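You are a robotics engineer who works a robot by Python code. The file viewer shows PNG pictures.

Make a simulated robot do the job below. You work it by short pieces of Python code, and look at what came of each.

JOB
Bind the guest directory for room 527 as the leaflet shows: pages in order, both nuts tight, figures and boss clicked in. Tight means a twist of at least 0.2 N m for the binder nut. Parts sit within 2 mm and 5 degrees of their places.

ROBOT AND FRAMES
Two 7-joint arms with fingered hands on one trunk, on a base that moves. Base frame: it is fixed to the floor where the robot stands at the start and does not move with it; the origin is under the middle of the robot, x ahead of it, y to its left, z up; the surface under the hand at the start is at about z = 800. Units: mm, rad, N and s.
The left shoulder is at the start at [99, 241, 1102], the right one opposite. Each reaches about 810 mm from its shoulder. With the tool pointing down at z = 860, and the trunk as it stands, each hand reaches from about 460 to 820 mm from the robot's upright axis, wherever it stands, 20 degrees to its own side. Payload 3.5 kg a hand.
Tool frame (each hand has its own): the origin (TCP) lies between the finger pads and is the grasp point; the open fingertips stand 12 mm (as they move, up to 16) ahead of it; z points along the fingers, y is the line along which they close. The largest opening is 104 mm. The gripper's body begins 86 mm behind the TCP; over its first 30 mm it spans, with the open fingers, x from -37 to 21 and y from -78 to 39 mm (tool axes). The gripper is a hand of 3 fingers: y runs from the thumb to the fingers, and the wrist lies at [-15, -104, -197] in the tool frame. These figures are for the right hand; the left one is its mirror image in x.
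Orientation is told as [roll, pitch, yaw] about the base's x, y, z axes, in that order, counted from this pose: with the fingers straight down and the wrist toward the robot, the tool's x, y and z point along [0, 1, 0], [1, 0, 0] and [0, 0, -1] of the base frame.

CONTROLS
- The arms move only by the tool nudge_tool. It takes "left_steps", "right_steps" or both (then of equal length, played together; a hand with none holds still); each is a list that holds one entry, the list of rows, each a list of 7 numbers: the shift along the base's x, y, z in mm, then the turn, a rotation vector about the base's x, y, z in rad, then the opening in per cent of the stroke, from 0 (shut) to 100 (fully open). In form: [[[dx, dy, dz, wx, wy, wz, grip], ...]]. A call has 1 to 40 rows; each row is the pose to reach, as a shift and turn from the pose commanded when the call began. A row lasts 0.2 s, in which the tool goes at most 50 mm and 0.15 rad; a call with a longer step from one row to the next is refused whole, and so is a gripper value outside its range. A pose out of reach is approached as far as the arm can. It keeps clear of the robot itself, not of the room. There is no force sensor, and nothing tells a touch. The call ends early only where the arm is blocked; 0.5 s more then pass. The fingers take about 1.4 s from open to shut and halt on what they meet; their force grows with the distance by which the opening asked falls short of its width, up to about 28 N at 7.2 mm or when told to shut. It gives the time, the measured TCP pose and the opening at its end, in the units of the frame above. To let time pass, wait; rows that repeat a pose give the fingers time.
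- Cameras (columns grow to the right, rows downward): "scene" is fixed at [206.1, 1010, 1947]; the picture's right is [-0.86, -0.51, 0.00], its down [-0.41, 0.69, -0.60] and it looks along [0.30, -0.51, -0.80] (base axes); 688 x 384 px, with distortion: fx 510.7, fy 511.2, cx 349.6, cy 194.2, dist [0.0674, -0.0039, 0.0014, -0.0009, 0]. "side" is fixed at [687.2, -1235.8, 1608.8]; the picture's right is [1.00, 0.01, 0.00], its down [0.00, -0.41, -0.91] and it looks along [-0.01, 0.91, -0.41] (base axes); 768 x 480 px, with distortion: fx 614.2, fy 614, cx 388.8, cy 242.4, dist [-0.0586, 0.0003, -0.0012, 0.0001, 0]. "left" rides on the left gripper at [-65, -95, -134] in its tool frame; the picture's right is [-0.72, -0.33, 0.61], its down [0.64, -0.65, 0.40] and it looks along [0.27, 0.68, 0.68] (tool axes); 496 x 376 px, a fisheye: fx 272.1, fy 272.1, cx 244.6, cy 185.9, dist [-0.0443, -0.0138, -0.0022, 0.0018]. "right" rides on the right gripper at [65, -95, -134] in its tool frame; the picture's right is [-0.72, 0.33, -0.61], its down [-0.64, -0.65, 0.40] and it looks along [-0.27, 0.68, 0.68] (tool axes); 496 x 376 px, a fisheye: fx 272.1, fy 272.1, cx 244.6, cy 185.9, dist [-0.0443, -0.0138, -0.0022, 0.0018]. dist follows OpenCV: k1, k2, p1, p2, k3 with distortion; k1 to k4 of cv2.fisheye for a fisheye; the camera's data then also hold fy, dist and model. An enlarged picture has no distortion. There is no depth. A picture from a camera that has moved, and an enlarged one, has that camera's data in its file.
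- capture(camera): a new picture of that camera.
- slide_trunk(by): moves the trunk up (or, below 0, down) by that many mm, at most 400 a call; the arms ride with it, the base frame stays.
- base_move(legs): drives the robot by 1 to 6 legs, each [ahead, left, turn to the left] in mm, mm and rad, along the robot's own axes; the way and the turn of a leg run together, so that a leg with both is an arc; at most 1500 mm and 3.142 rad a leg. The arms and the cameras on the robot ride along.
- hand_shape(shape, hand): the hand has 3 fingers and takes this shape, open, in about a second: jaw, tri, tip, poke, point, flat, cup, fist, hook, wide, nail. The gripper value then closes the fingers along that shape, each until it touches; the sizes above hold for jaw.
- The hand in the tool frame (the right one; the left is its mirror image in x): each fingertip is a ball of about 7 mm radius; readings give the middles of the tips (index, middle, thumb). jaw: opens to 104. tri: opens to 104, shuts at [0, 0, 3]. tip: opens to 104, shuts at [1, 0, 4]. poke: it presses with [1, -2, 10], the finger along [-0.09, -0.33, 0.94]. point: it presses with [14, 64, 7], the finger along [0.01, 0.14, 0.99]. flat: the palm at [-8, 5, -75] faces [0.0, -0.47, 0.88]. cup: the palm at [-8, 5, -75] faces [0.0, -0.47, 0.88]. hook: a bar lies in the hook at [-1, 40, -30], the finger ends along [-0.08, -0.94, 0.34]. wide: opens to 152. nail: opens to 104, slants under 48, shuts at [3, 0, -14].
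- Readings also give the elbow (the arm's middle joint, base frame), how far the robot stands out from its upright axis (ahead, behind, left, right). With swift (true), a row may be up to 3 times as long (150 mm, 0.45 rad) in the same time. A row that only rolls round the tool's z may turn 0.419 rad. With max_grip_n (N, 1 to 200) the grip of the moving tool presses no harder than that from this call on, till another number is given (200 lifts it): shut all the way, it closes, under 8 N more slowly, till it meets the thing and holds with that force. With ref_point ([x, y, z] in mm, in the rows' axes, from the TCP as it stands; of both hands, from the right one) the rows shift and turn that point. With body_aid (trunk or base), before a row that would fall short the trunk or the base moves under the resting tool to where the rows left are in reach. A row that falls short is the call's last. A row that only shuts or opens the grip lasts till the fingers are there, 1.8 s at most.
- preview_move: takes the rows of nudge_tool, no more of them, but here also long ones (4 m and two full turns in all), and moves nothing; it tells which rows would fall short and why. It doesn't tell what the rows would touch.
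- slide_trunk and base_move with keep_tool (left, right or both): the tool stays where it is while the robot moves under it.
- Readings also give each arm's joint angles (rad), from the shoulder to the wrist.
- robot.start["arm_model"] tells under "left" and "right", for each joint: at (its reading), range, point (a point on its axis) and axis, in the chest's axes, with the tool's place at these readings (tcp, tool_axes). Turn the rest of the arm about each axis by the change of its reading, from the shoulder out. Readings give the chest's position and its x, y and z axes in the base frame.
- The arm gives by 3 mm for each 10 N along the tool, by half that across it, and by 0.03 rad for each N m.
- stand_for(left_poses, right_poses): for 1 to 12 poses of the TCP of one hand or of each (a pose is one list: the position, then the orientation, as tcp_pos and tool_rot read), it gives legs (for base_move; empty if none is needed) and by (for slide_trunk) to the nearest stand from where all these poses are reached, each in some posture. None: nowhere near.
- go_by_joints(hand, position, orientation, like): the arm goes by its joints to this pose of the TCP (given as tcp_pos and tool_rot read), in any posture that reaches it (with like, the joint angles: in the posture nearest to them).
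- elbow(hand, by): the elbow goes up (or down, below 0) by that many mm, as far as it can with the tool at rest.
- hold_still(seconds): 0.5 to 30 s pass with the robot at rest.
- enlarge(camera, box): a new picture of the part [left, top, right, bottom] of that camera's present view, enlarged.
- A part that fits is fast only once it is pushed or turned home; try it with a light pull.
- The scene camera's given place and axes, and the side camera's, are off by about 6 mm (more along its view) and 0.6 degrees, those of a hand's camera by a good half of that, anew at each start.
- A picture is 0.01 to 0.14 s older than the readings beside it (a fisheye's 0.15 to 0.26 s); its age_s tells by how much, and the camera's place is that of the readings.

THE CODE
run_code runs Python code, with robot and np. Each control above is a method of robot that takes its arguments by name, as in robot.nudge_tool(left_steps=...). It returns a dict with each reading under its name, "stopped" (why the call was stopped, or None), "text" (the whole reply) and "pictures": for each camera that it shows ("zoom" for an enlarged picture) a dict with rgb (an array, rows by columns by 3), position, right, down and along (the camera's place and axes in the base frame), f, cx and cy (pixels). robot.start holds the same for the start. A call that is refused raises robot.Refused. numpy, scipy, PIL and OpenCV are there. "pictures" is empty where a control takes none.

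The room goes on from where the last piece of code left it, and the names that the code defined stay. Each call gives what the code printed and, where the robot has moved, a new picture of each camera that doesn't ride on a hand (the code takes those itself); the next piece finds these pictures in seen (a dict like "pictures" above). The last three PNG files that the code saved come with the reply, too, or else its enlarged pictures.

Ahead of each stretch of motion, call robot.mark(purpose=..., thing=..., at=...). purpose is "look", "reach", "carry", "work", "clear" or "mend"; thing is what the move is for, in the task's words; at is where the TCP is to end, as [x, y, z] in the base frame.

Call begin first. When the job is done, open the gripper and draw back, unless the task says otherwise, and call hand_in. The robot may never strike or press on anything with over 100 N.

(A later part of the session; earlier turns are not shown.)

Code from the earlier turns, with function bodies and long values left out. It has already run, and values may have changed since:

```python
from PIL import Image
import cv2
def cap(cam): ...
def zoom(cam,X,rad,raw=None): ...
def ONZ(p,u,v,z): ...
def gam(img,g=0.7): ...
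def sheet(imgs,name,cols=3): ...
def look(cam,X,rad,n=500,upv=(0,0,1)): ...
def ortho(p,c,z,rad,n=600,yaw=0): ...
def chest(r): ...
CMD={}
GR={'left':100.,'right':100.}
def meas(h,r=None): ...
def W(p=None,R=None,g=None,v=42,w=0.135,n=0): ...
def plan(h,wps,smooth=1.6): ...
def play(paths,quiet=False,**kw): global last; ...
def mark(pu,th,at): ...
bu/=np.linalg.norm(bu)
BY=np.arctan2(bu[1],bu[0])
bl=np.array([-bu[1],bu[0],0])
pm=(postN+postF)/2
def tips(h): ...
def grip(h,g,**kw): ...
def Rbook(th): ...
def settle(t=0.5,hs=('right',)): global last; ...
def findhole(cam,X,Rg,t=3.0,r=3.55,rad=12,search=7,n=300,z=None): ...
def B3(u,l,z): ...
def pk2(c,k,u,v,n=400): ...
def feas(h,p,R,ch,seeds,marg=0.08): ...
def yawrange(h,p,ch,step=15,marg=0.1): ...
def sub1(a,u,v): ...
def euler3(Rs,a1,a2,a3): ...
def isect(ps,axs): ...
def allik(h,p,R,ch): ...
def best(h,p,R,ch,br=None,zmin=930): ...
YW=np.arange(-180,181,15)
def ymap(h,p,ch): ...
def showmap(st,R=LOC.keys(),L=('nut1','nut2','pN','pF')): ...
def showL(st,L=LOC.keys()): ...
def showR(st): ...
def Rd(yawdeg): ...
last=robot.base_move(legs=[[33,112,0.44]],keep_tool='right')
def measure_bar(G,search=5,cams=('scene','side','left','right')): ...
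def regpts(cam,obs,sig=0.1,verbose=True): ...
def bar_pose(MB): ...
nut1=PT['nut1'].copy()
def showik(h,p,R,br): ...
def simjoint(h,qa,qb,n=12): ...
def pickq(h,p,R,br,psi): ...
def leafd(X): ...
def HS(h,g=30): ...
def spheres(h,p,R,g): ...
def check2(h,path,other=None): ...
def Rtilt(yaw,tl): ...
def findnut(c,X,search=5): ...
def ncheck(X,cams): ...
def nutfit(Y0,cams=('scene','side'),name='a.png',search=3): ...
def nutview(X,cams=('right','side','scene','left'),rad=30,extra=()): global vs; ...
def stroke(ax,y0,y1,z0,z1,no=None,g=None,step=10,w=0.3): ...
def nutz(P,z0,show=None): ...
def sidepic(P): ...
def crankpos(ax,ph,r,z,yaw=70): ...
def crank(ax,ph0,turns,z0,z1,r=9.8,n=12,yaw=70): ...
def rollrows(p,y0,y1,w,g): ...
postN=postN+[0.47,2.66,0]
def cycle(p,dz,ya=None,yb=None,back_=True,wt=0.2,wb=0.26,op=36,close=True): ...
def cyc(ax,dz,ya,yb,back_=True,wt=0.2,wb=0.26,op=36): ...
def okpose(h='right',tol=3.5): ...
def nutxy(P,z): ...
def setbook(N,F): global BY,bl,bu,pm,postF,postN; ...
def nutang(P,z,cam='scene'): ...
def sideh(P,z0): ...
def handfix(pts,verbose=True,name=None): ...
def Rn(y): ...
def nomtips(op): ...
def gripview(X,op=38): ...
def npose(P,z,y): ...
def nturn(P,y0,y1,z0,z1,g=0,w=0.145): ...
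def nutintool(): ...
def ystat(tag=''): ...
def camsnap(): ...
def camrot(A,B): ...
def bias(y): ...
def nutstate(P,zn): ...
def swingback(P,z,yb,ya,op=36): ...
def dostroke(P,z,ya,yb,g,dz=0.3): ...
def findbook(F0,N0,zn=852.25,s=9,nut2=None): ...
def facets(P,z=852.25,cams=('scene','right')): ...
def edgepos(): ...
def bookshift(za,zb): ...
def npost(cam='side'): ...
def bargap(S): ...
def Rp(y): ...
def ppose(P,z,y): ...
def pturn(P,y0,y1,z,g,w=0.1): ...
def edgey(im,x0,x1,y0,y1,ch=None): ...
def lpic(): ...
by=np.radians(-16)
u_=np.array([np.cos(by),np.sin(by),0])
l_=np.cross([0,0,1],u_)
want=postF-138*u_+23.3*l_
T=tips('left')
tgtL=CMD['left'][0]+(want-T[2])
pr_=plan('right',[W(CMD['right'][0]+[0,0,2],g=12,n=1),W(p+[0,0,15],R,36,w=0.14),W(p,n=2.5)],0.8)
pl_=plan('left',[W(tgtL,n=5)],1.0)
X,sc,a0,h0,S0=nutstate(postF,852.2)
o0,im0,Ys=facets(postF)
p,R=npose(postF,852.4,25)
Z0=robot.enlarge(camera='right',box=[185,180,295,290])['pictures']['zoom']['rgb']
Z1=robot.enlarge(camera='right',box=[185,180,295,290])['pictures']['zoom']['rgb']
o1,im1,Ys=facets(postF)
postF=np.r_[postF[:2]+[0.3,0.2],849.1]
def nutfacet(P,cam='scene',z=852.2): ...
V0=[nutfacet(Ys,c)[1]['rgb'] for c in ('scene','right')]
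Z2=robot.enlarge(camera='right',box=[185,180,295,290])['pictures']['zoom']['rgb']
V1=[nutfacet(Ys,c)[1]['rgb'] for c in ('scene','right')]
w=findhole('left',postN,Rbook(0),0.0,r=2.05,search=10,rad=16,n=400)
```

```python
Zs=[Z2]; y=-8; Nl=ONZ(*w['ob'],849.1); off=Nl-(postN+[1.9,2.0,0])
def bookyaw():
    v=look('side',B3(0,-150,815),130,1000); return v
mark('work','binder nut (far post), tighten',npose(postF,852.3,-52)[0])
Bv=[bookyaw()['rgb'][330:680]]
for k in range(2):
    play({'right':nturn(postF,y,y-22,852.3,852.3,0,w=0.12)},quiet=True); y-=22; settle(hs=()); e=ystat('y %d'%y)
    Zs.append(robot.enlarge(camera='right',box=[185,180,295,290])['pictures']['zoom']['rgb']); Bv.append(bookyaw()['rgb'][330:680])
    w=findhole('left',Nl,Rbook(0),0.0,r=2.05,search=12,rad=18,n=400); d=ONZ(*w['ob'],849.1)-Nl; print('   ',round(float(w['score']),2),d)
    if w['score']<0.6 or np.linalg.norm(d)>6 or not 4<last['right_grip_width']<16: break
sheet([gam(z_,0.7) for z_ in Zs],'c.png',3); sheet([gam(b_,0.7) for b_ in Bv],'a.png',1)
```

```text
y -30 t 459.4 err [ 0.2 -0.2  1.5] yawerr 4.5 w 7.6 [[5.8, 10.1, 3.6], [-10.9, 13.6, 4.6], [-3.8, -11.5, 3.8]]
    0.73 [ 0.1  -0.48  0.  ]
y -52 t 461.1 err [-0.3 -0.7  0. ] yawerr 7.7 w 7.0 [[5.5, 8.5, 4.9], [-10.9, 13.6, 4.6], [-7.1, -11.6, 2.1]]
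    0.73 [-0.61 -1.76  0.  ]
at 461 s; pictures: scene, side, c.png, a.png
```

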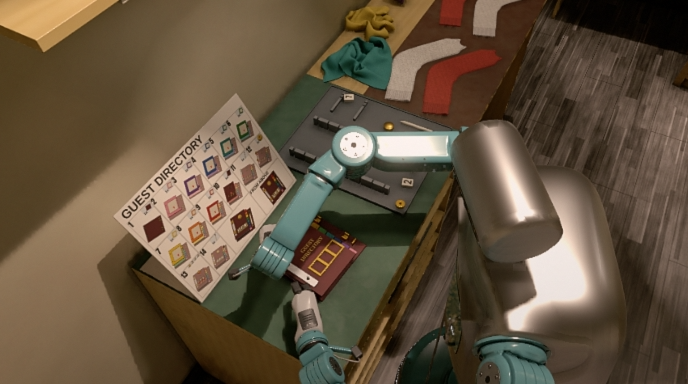

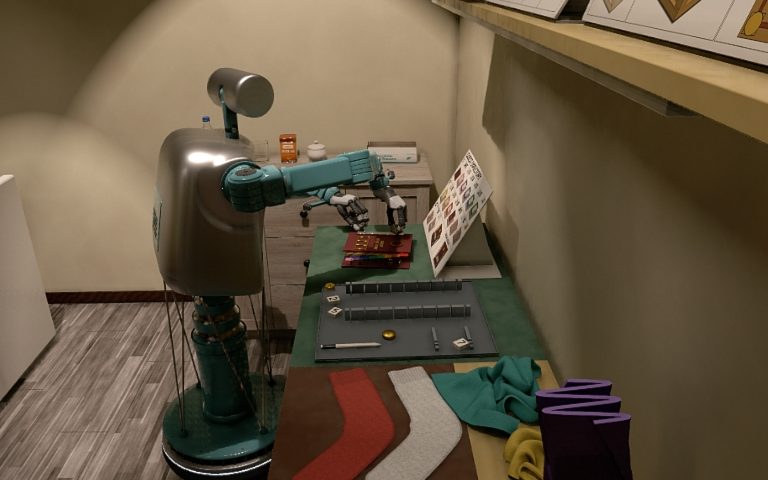

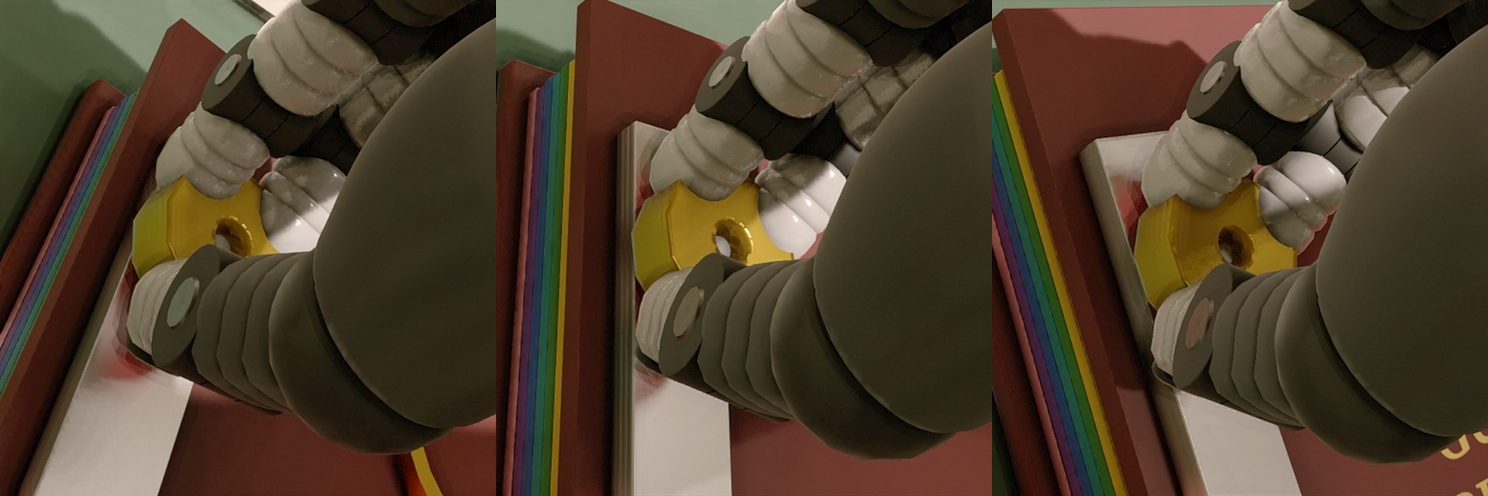

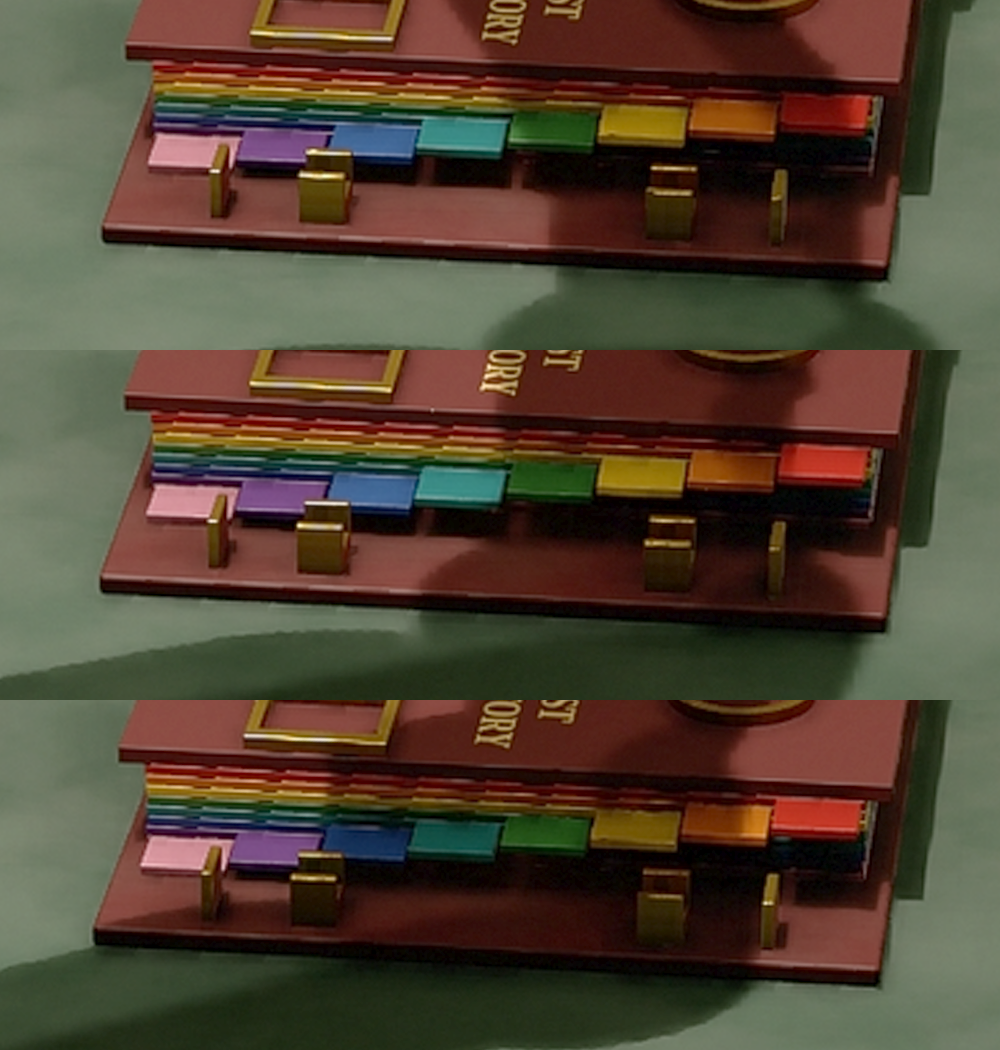

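```python
A=camsnap(); V0=[nutfacet(postF,'right')[1]['rgb']]
grip('right',36,quiet=True); settle(hs=()); ystat('open'); B=camsnap(); x=camrot(A,B)
Y,vv=nutfacet(postF,'right'); print(Y,nutang(Y,852.2,'right')[0],nutz(postF,852.1)); sheet([gam(V0[0],0.7),gam(vv['rgb'],0.7)],'a.png',2)
Image.fromarray(gam(look('left',np.r_[postF[:2],846],20,800)['rgb'],0.6)).save('b.png')
Image.fromarray(gam(look('side',np.r_[postF[:2],846],32,800)['rgb'],0.6)).save('c.png')
```

```text
open t 463.3 err [-0.5 -1.  -0.4] yawerr 4.7 w 35.7 [[5.7, 26.4, 3.6], [-10.7, 26.5, 4.7], [-0.3, -26.7, 3.5]]
  n 205 book 34 median res 0.15 mrad turn [ 0.8  0.4 -4. ] shift [-0.52 -0.83  0.02]
[689.28 560.67 852.2 ] 26.8 [690.22 564.24 851.2 ]
at 463 s; pictures: scene, side, a.png, b.png, c.png
```

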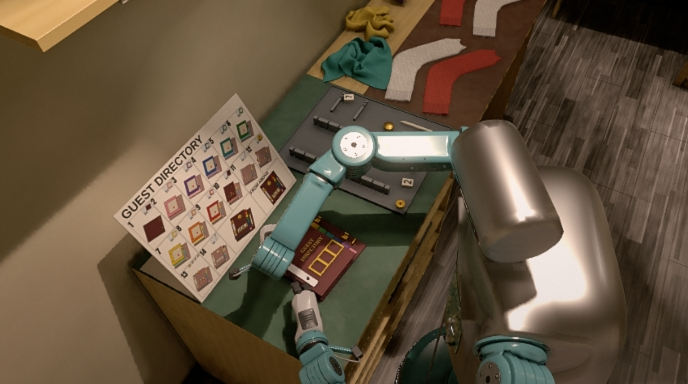

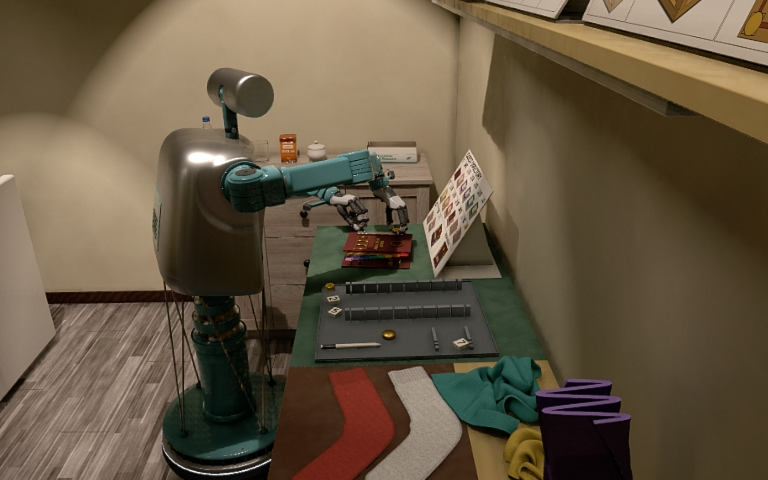

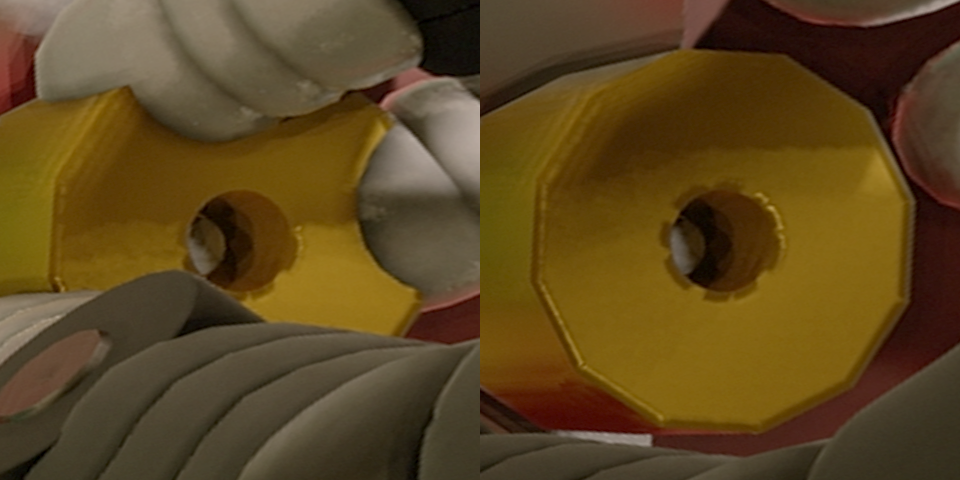

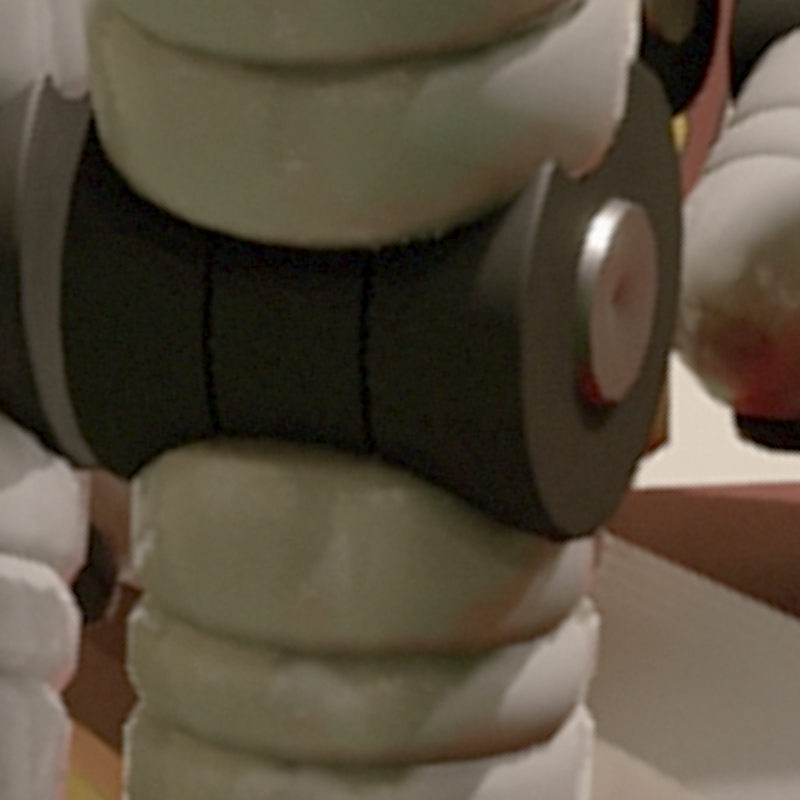

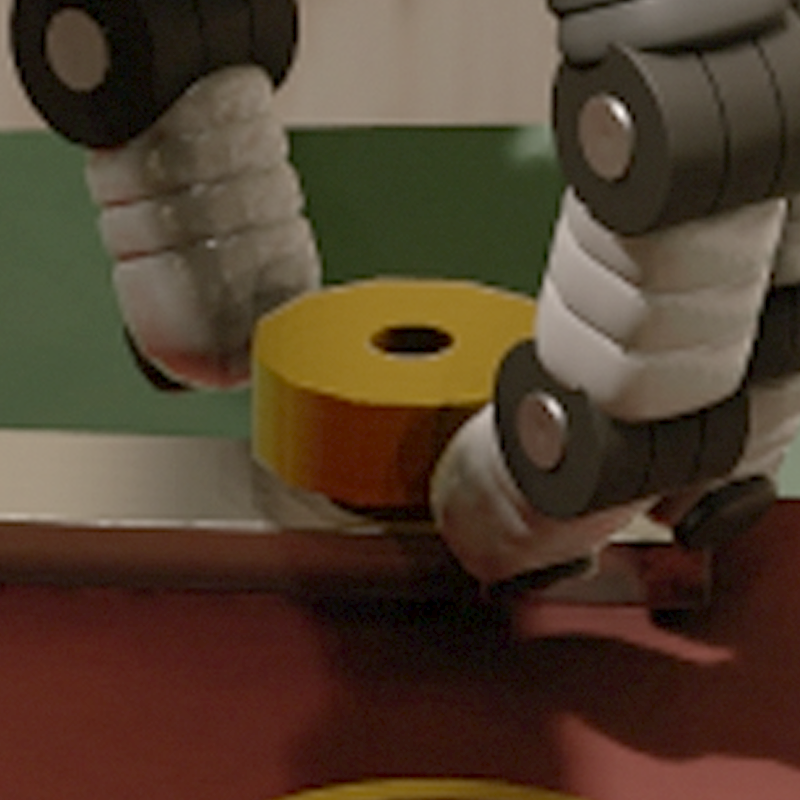

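```python
def swingback(P,z,yb,ya,op=36,up=3.0):
    pth=nturn(P,yb,ya,z+up,z+up,op); p,R=CMD['right']
    first=[(p,R,op)] if GR['right']!=op else []
    play({'right':first+[(p+[0,0,up],R,op)]+pth[:-1]+[(*npose(P,z+up*0.5,ya),op),(*npose(P,z,ya),op)]},quiet=True)
postF=np.array([690.2,562.5,849.1])
mark('work','binder nut (far post), tighten',npose(postF,852.4,28)[0])
swingback(postF,852.3,-52,28); settle(hs=())
v,w=findbook(postF,postN,852.05,s=5)
X,sc,a0,h0,S0=nutstate(postF,852.05); fb0=(a0-np.degrees(BY))%30; print('facet in book %.1f'%fb0,nutz(X,852.0)); gripview(X,36)
T=tips('left'); print('left thumb in book',(T[2]-pm)@bu,(T[2]-pm)@bl,T[2][2])
```

```text
scores 0.78 0.75
book [590.4  569.44 849.1 ] [690.38 561.79 849.1 ] dist 100.27 yaw -4.37
   nut t 466.7 [690.4 561.8] score 0.75 facet 26.9 h 851.92
facet in book 1.3 [690.27 561.79 851.96]
left thumb in book -82.80227479289435 52.125068498579665 830.0463504437681
at 467 s; pictures: scene, side, b.png
```

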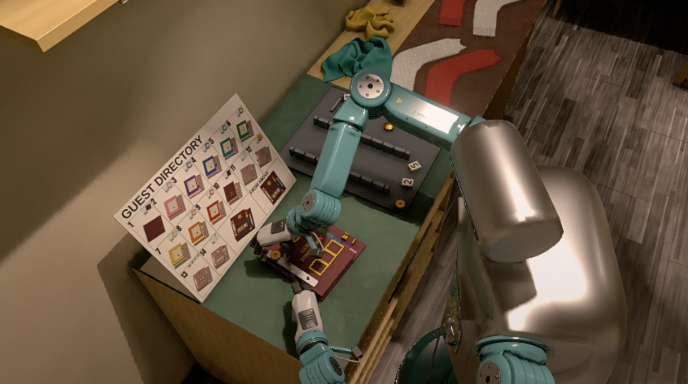

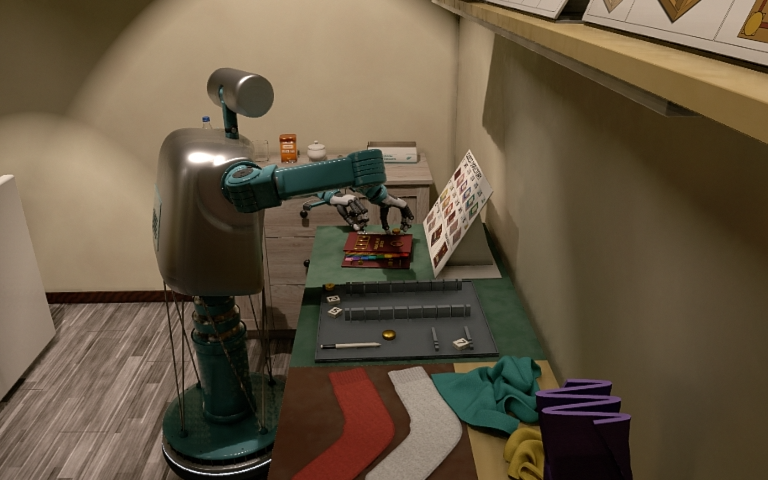

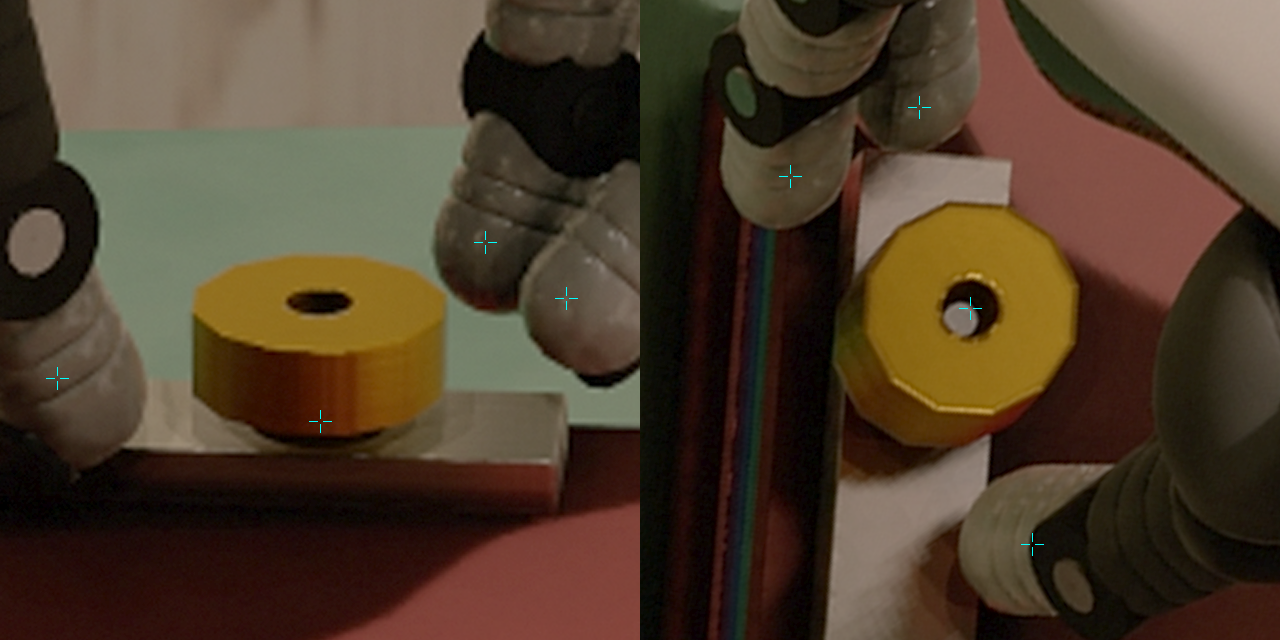

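```python
postF=np.r_[X[:2],849.1]
mark('work','binder nut (far post), tighten',npose(postF,852.3,-14)[0])
p,R=npose(postF,852.3,28); play({'right':[(p,R,36),(p,R,0)]},max_grip_n=16,quiet=True); ystat('shut')
def zpic(): return gam(robot.enlarge(camera='right',box=[185,180,295,290])['pictures']['zoom']['rgb'],0.7)
w=findhole('left',postN,Rbook(0),0.0,r=2.05,search=10,rad=16,n=400); Nl=ONZ(*w['ob'],849.1); Nc=Nl.copy()
Zs=[]; Bv=[bookyaw()['rgb'][330:680]]; y=28
ok=meas('right')[0][2]-CMD['right'][0][2]<3.5 and last['right_grip_width']>1
for k in range(2 if ok else 0):
    play({'right':nturn(postF,y,y-21,852.3,852.3,0,w=0.12)},quiet=True); y-=21; settle(hs=()); e=ystat('y %d'%y)
    Zs.append(zpic()); Bv.append(bookyaw()['rgb'][330:680])
    w=findhole('left',Nc,Rbook(0),0.0,r=2.05,search=14,rad=20,n=400); Nc=ONZ(*w['ob'],849.1); print('   ',round(float(w['score']),2),Nc-Nl)
    if w['score']<0.6 or not 1<last['right_grip_width']<16 or meas('right')[0][2]-CMD['right'][0][2]>3.5 or last['right_fingertips'][2][0]<-8: break
Zs.append(zpic()); sheet(Zs,'c.png',3); sheet([gam(b_,0.7) for b_ in Bv],'a.png',1); gripview(np.r_[postF[:2],852],8)
```

```text
shut t 468.7 err [ 1.  -1.1  1.5] yawerr 4.2 w 13.0 [[7.3, 8.8, 3.8], [-11.7, 11.5, 3.8], [-0.3, -17.3, 1.6]]
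y 7 t 470.6 err [-0.4  0.1  0.6] yawerr 15.1 w 9.5 [[5.9, 6.9, 3.6], [-12.4, 11.9, 3.6], [-3.6, -14.0, 2.3]]
    0.71 [-0.64 -0.2   0.  ]
y -14 t 472.3 err [0.2 0.9 0.4] yawerr 3.5 w 6.7 [[7.4, 1.2, 3.2], [-11.1, 12.9, 4.4], [-2.8, -11.5, 2.3]]
    0.75 [-0.19 -1.56  0.  ]
at 472 s; pictures: scene, side, c.png, a.png, b.png
```

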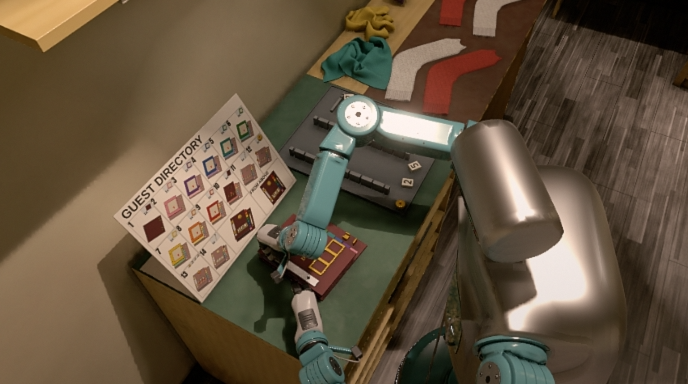

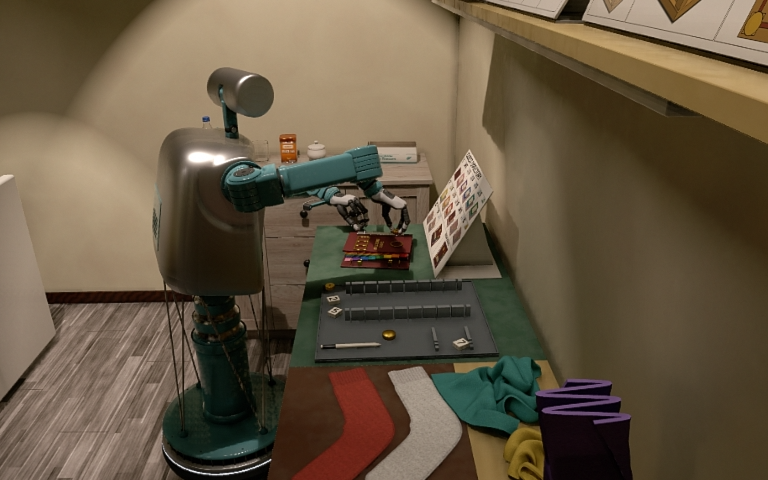

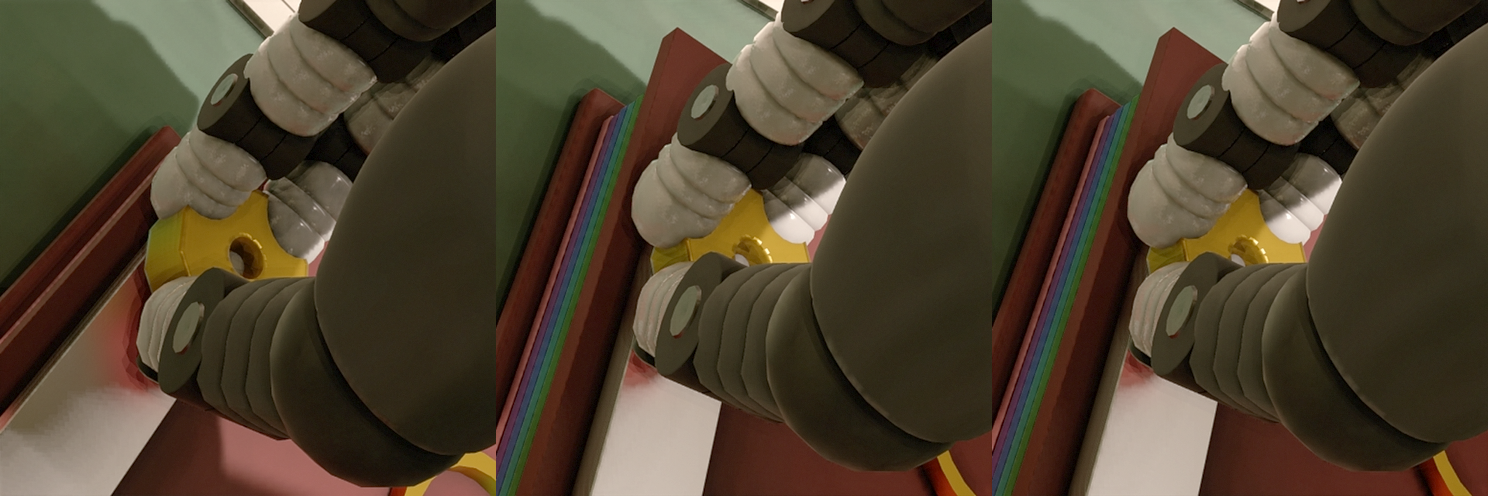

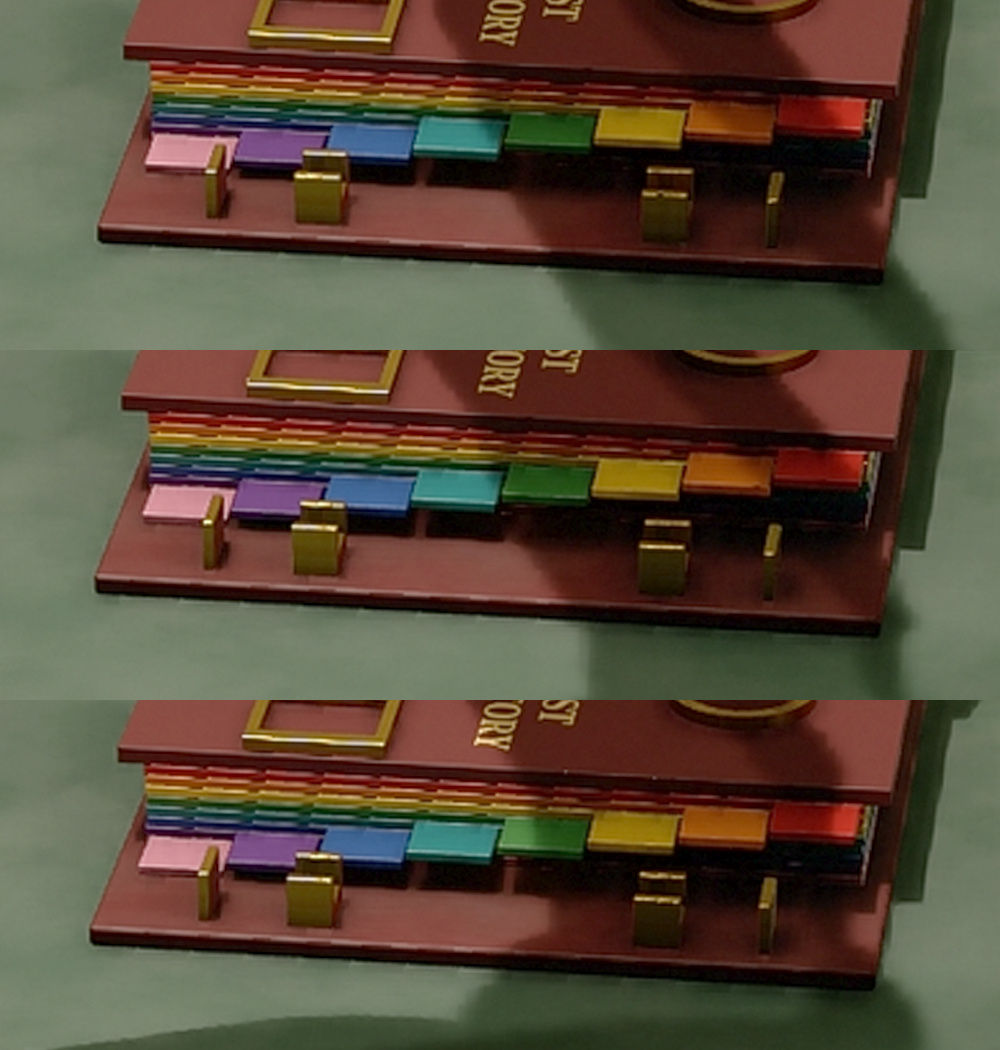

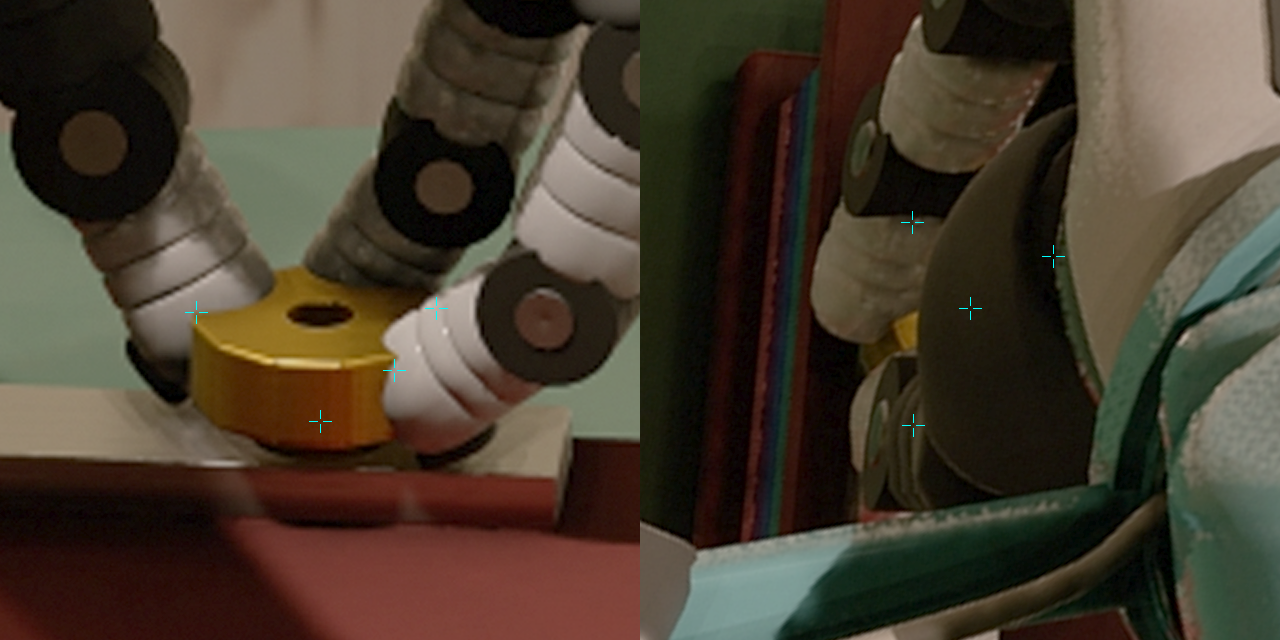

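```python
mark('work','binder nut (far post), tighten',npose(postF,852.3,-35)[0])
postF=postF+[0,-1.0,0]
play({'right':nturn(postF,-14,-35,852.3,852.3,0,w=0.12)},quiet=True); y=-35; settle(hs=()); e=ystat('y %d'%y)
w=findhole('left',Nc,Rbook(0),0.0,r=2.05,search=14,rad=20,n=400); Nc=ONZ(*w['ob'],849.1); print('   ',round(float(w['score']),2),Nc-Nl)
Bv.append(bookyaw()['rgb'][330:680]); sheet([Zs[-1],zpic()],'c.png',2); sheet([gam(b_,0.7) for b_ in Bv[-2:]],'a.png',1)
Image.fromarray(gam(look('side',np.r_[postF[:2],846],32,700)['rgb'],0.6)).save('b.png')
```

```text
y -35 t 474.2 err [ 2.1 -0.6  0.6] yawerr 9.9 w 1.2 [[7.4, -4.3, 0.4], [-11.2, 13.3, 5.8], [0.6, -8.1, 1.4]]
    0.71 [-3.97 -5.    0.  ]
at 474 s; pictures: scene, side, c.png, a.png, b.png
```

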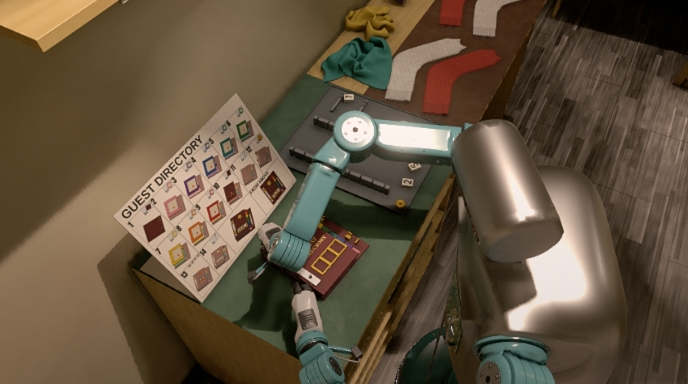

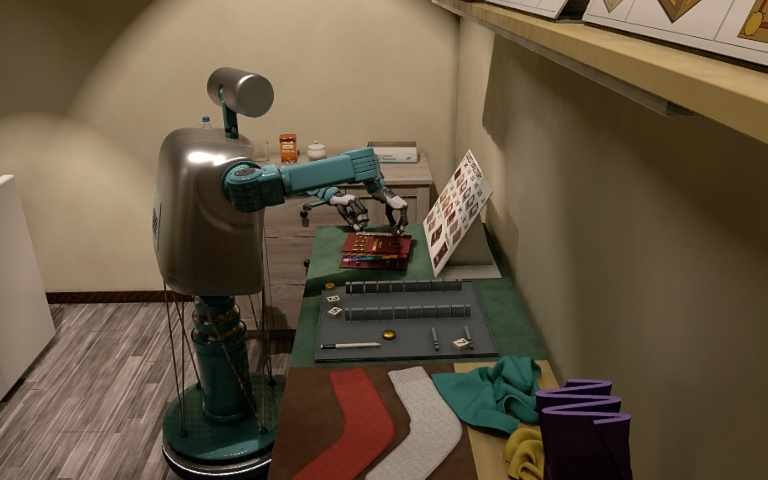

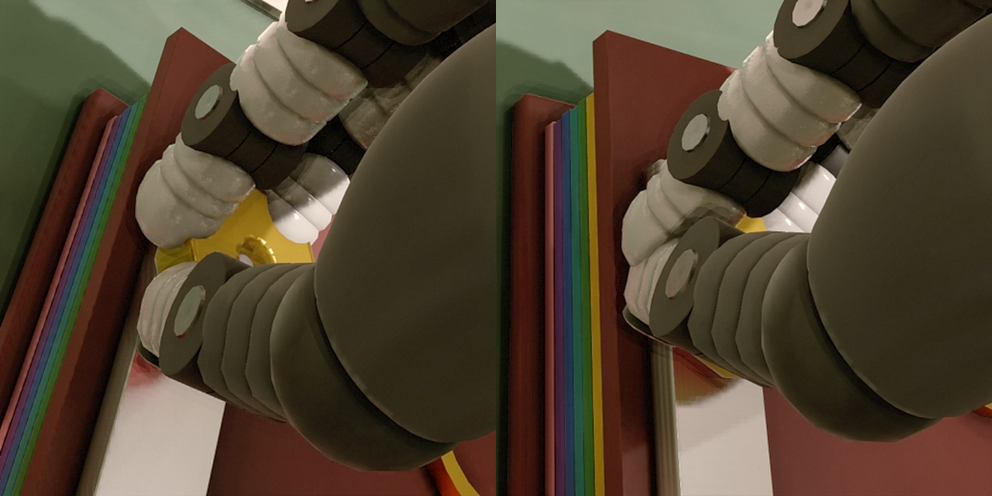

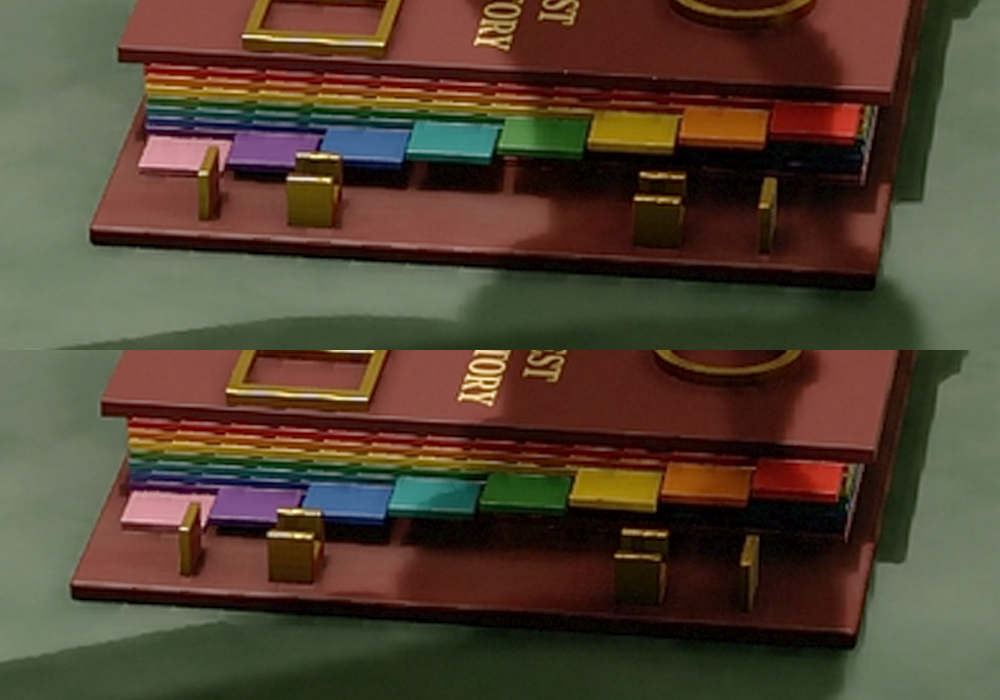

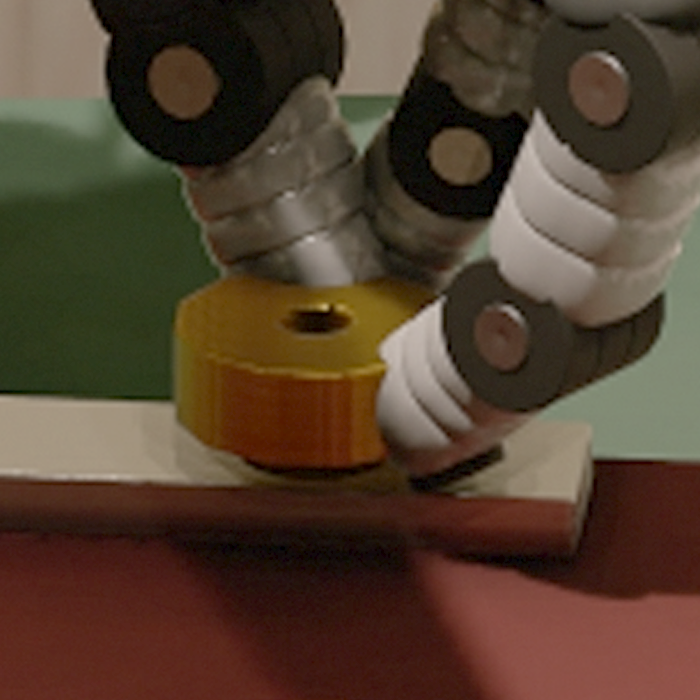

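```python
p,R=CMD['right']
tgtL=np.array([500,810,950.]); pl_=plan('left',[W(CMD['left'][0]+[-10,25,25],v=20),W(tgtL,v=40)],1.6)
pr_=plan('right',[W(p+[-2,-4,0],R,40,n=2.5),W(p+[-4,-8,22],n=2),W(p+[-15,-25,55],Rd(-42),v=25)],1.0)
check2('left',pl_,pr_)
mark('clear','binder nut (far post)',pr_[-1][0])
play({'right':pr_,'left':pl_},quiet=True,max_grip_n=9); settle(hs=('right','left'))
v,w=findbook([686.5,553],[587,564],851.9,s=8)
print('centre',B3(0,-72,800))
Yn,vv=nutfacet(postF,'right',851.9); a=nutang(Yn,851.9,'right')[0]; print(Yn,'facet in book %.1f'%((a-np.degrees(BY))%30),nutz(postF,851.9))
sheet([v['show'],cv2.resize(w['show'],(450,450)),cv2.resize(gam(vv['rgb'],0.7),(450,450))],'a.png',3)
vs=ncheck(np.r_[nut1[:2],820.3],('scene','side'))
sheet([v['show'],cv2.resize(w['show'],(450,450)),cv2.resize(gam(vv['rgb'],0.7),(450,450))],'b.png',3)
```

```text
leaflet   196  203  214  229  245  262  281  300  307
zmin      828  838  852  867  882  898  913  926  930
other      55   53   55   58   71   99  139  169  176
ikerr       0    0    0    0    0    0    0    0    0
marg       53   51   49   47   48   50   54   59   61
q end [ 0.57  1.03 -0.24  1.9   2.1  -0.87 -0.94] elbow [ 82. 926. 964.]
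right t=477.1 tcp [676.7 536.  906.4] err [ 0.79 -1.52 -0.9 ] rot err mrad [-2.24  2.    6.04] w 43.5 
   q [ 2.03  0.19 -1.87  1.53 -1.74  1.83 -0.71] elbow [598.8, 321.7, 1161.2] tips [[6.6, 28.4, 3.8], [-11.1, 28.7, 2.2], [-0.1, -28.8, 3.2]] stopped None
left t=477.1 tcp [499.1 812.3 950.6] err [-0.9  2.3  0.6] rot err mrad [-0.4   3.11  2.21] w 14.1 
   q [ 0.58  1.07 -0.26  1.91  2.14 -0.84 -0.95] elbow [74.6, 935.1, 967.7] tips [[-5.8, 14.3, 4.5], [11.1, 13.8, 4.4], [0.7, -15.7, 3.5]] stopped None
scores 0.75 0.80
book [587.3  563.83 849.1 ] [687.4  553.53 849.1 ] dist 100.63 yaw -5.88
centre [629.98 487.06 800.  ]
[684.99 552.56 851.9 ] facet in book 1.6 [687.12 553.53 852.25]
at 477 s; pictures: scene, side, a.png, b.png
```

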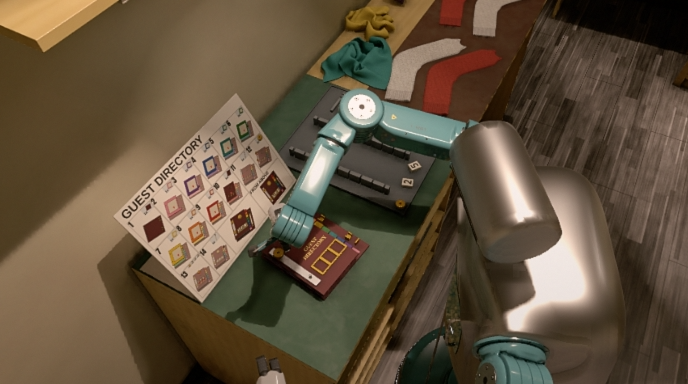

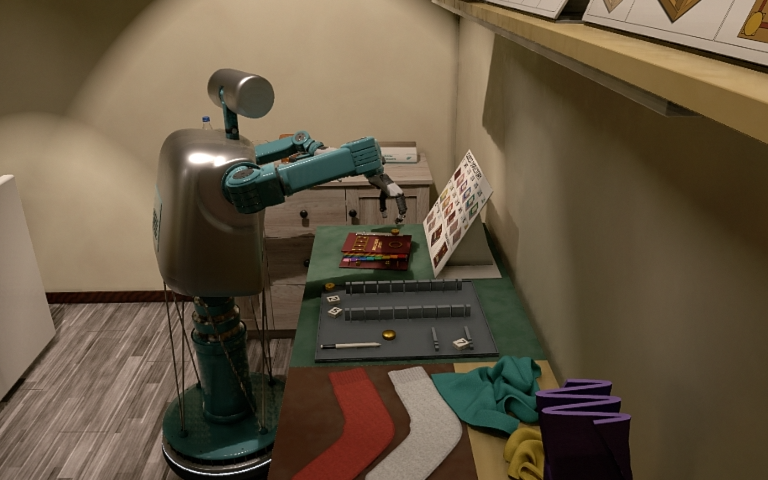

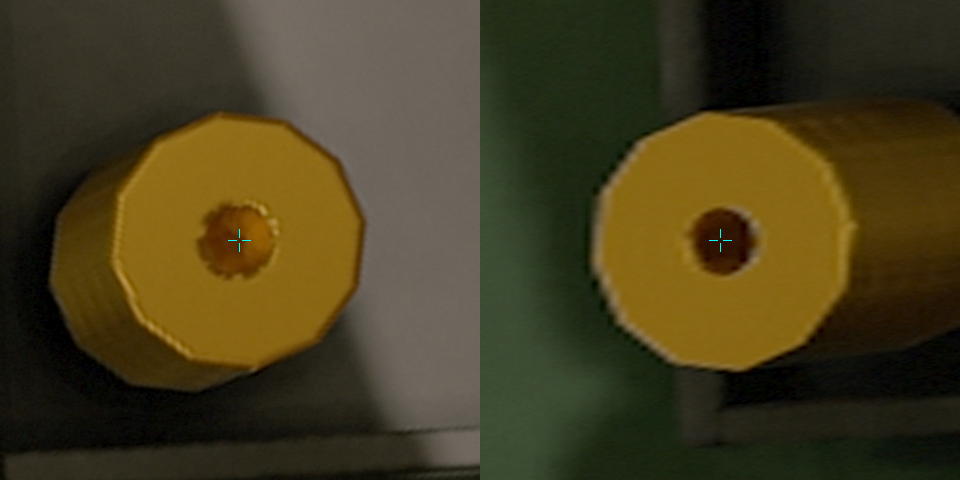

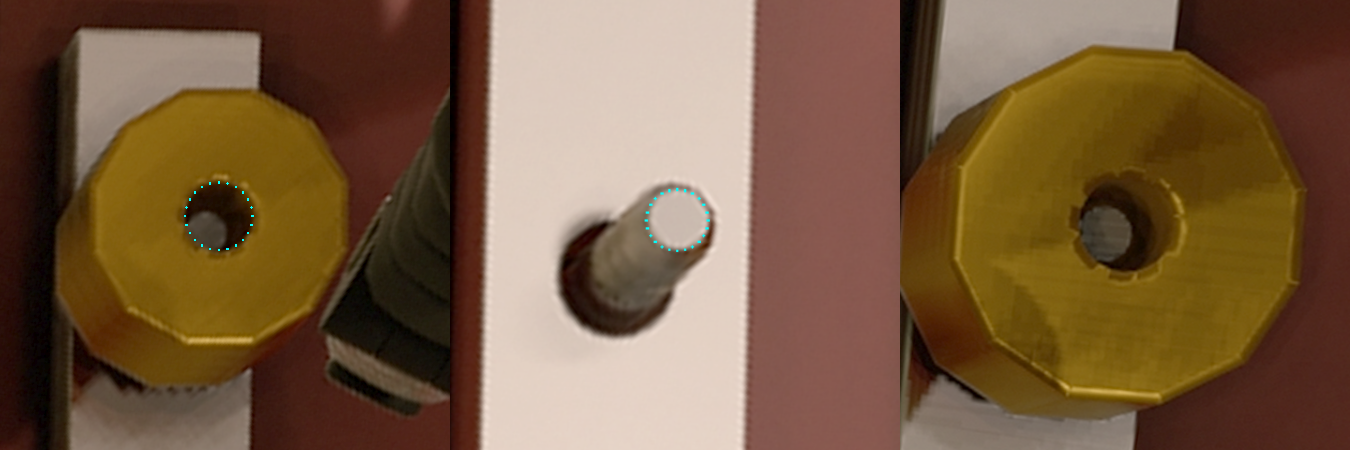

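```python
v,w=findbook(postF,postN,852.25,6)
print(YW)
ch=chest(last)
for nm,p in (('nut1',[507.3,247.8,824]),('nut1 up',[507.3,247.8,880]),('postN',[587.3,563.8,856]),('postN+20',[587,584,856]),('postN+40',[587,604,854])):
    print(nm); [print('   ',s) for s in ymap('right',np.array(p,float),ch)]
print(nut1)
Y,v2=nutfit(np.array([507.3,247.8,820.3]))
a=cap('scene'); b=cap('side')
Image.fromarray(cv2.resize(gam(a['rgb'],0.8),None,fx=2,fy=2,interpolation=cv2.INTER_CUBIC)).save('b.png')
Image.fromarray(cv2.resize(gam(b['rgb'],0.8),None,fx=1.7,fy=1.7,interpolation=cv2.INTER_CUBIC)).save('c.png')
```

```text
scores 0.74 0.79
book [587.31 563.8  849.1 ] [687.21 553.73 849.1 ] dist 100.40 yaw -5.75
[-180 -165 -150 -135 -120 -105  -90  -75  -60  -45  -30  -15    0   15   30   45   60   75   90  105  120  135  150  165  180]
nut1
    222110............0012222
    222110............0012222
nut1 up
    222100.............011222
    222100.............011222
postN
    5432222223345433441368765
    4332100112345433445688754
postN+20
    5321111222345544451368765
    4321100012345544456788754
postN+40
    4210000112334555551367654
    42100.0012334555556787654
[507.27 247.72 820.33]
hole [507.19 247.45 820.33] [0.03 0.03] [0.51, 0.7]
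at 477 s; pictures: a.png, b.png, c.png
```

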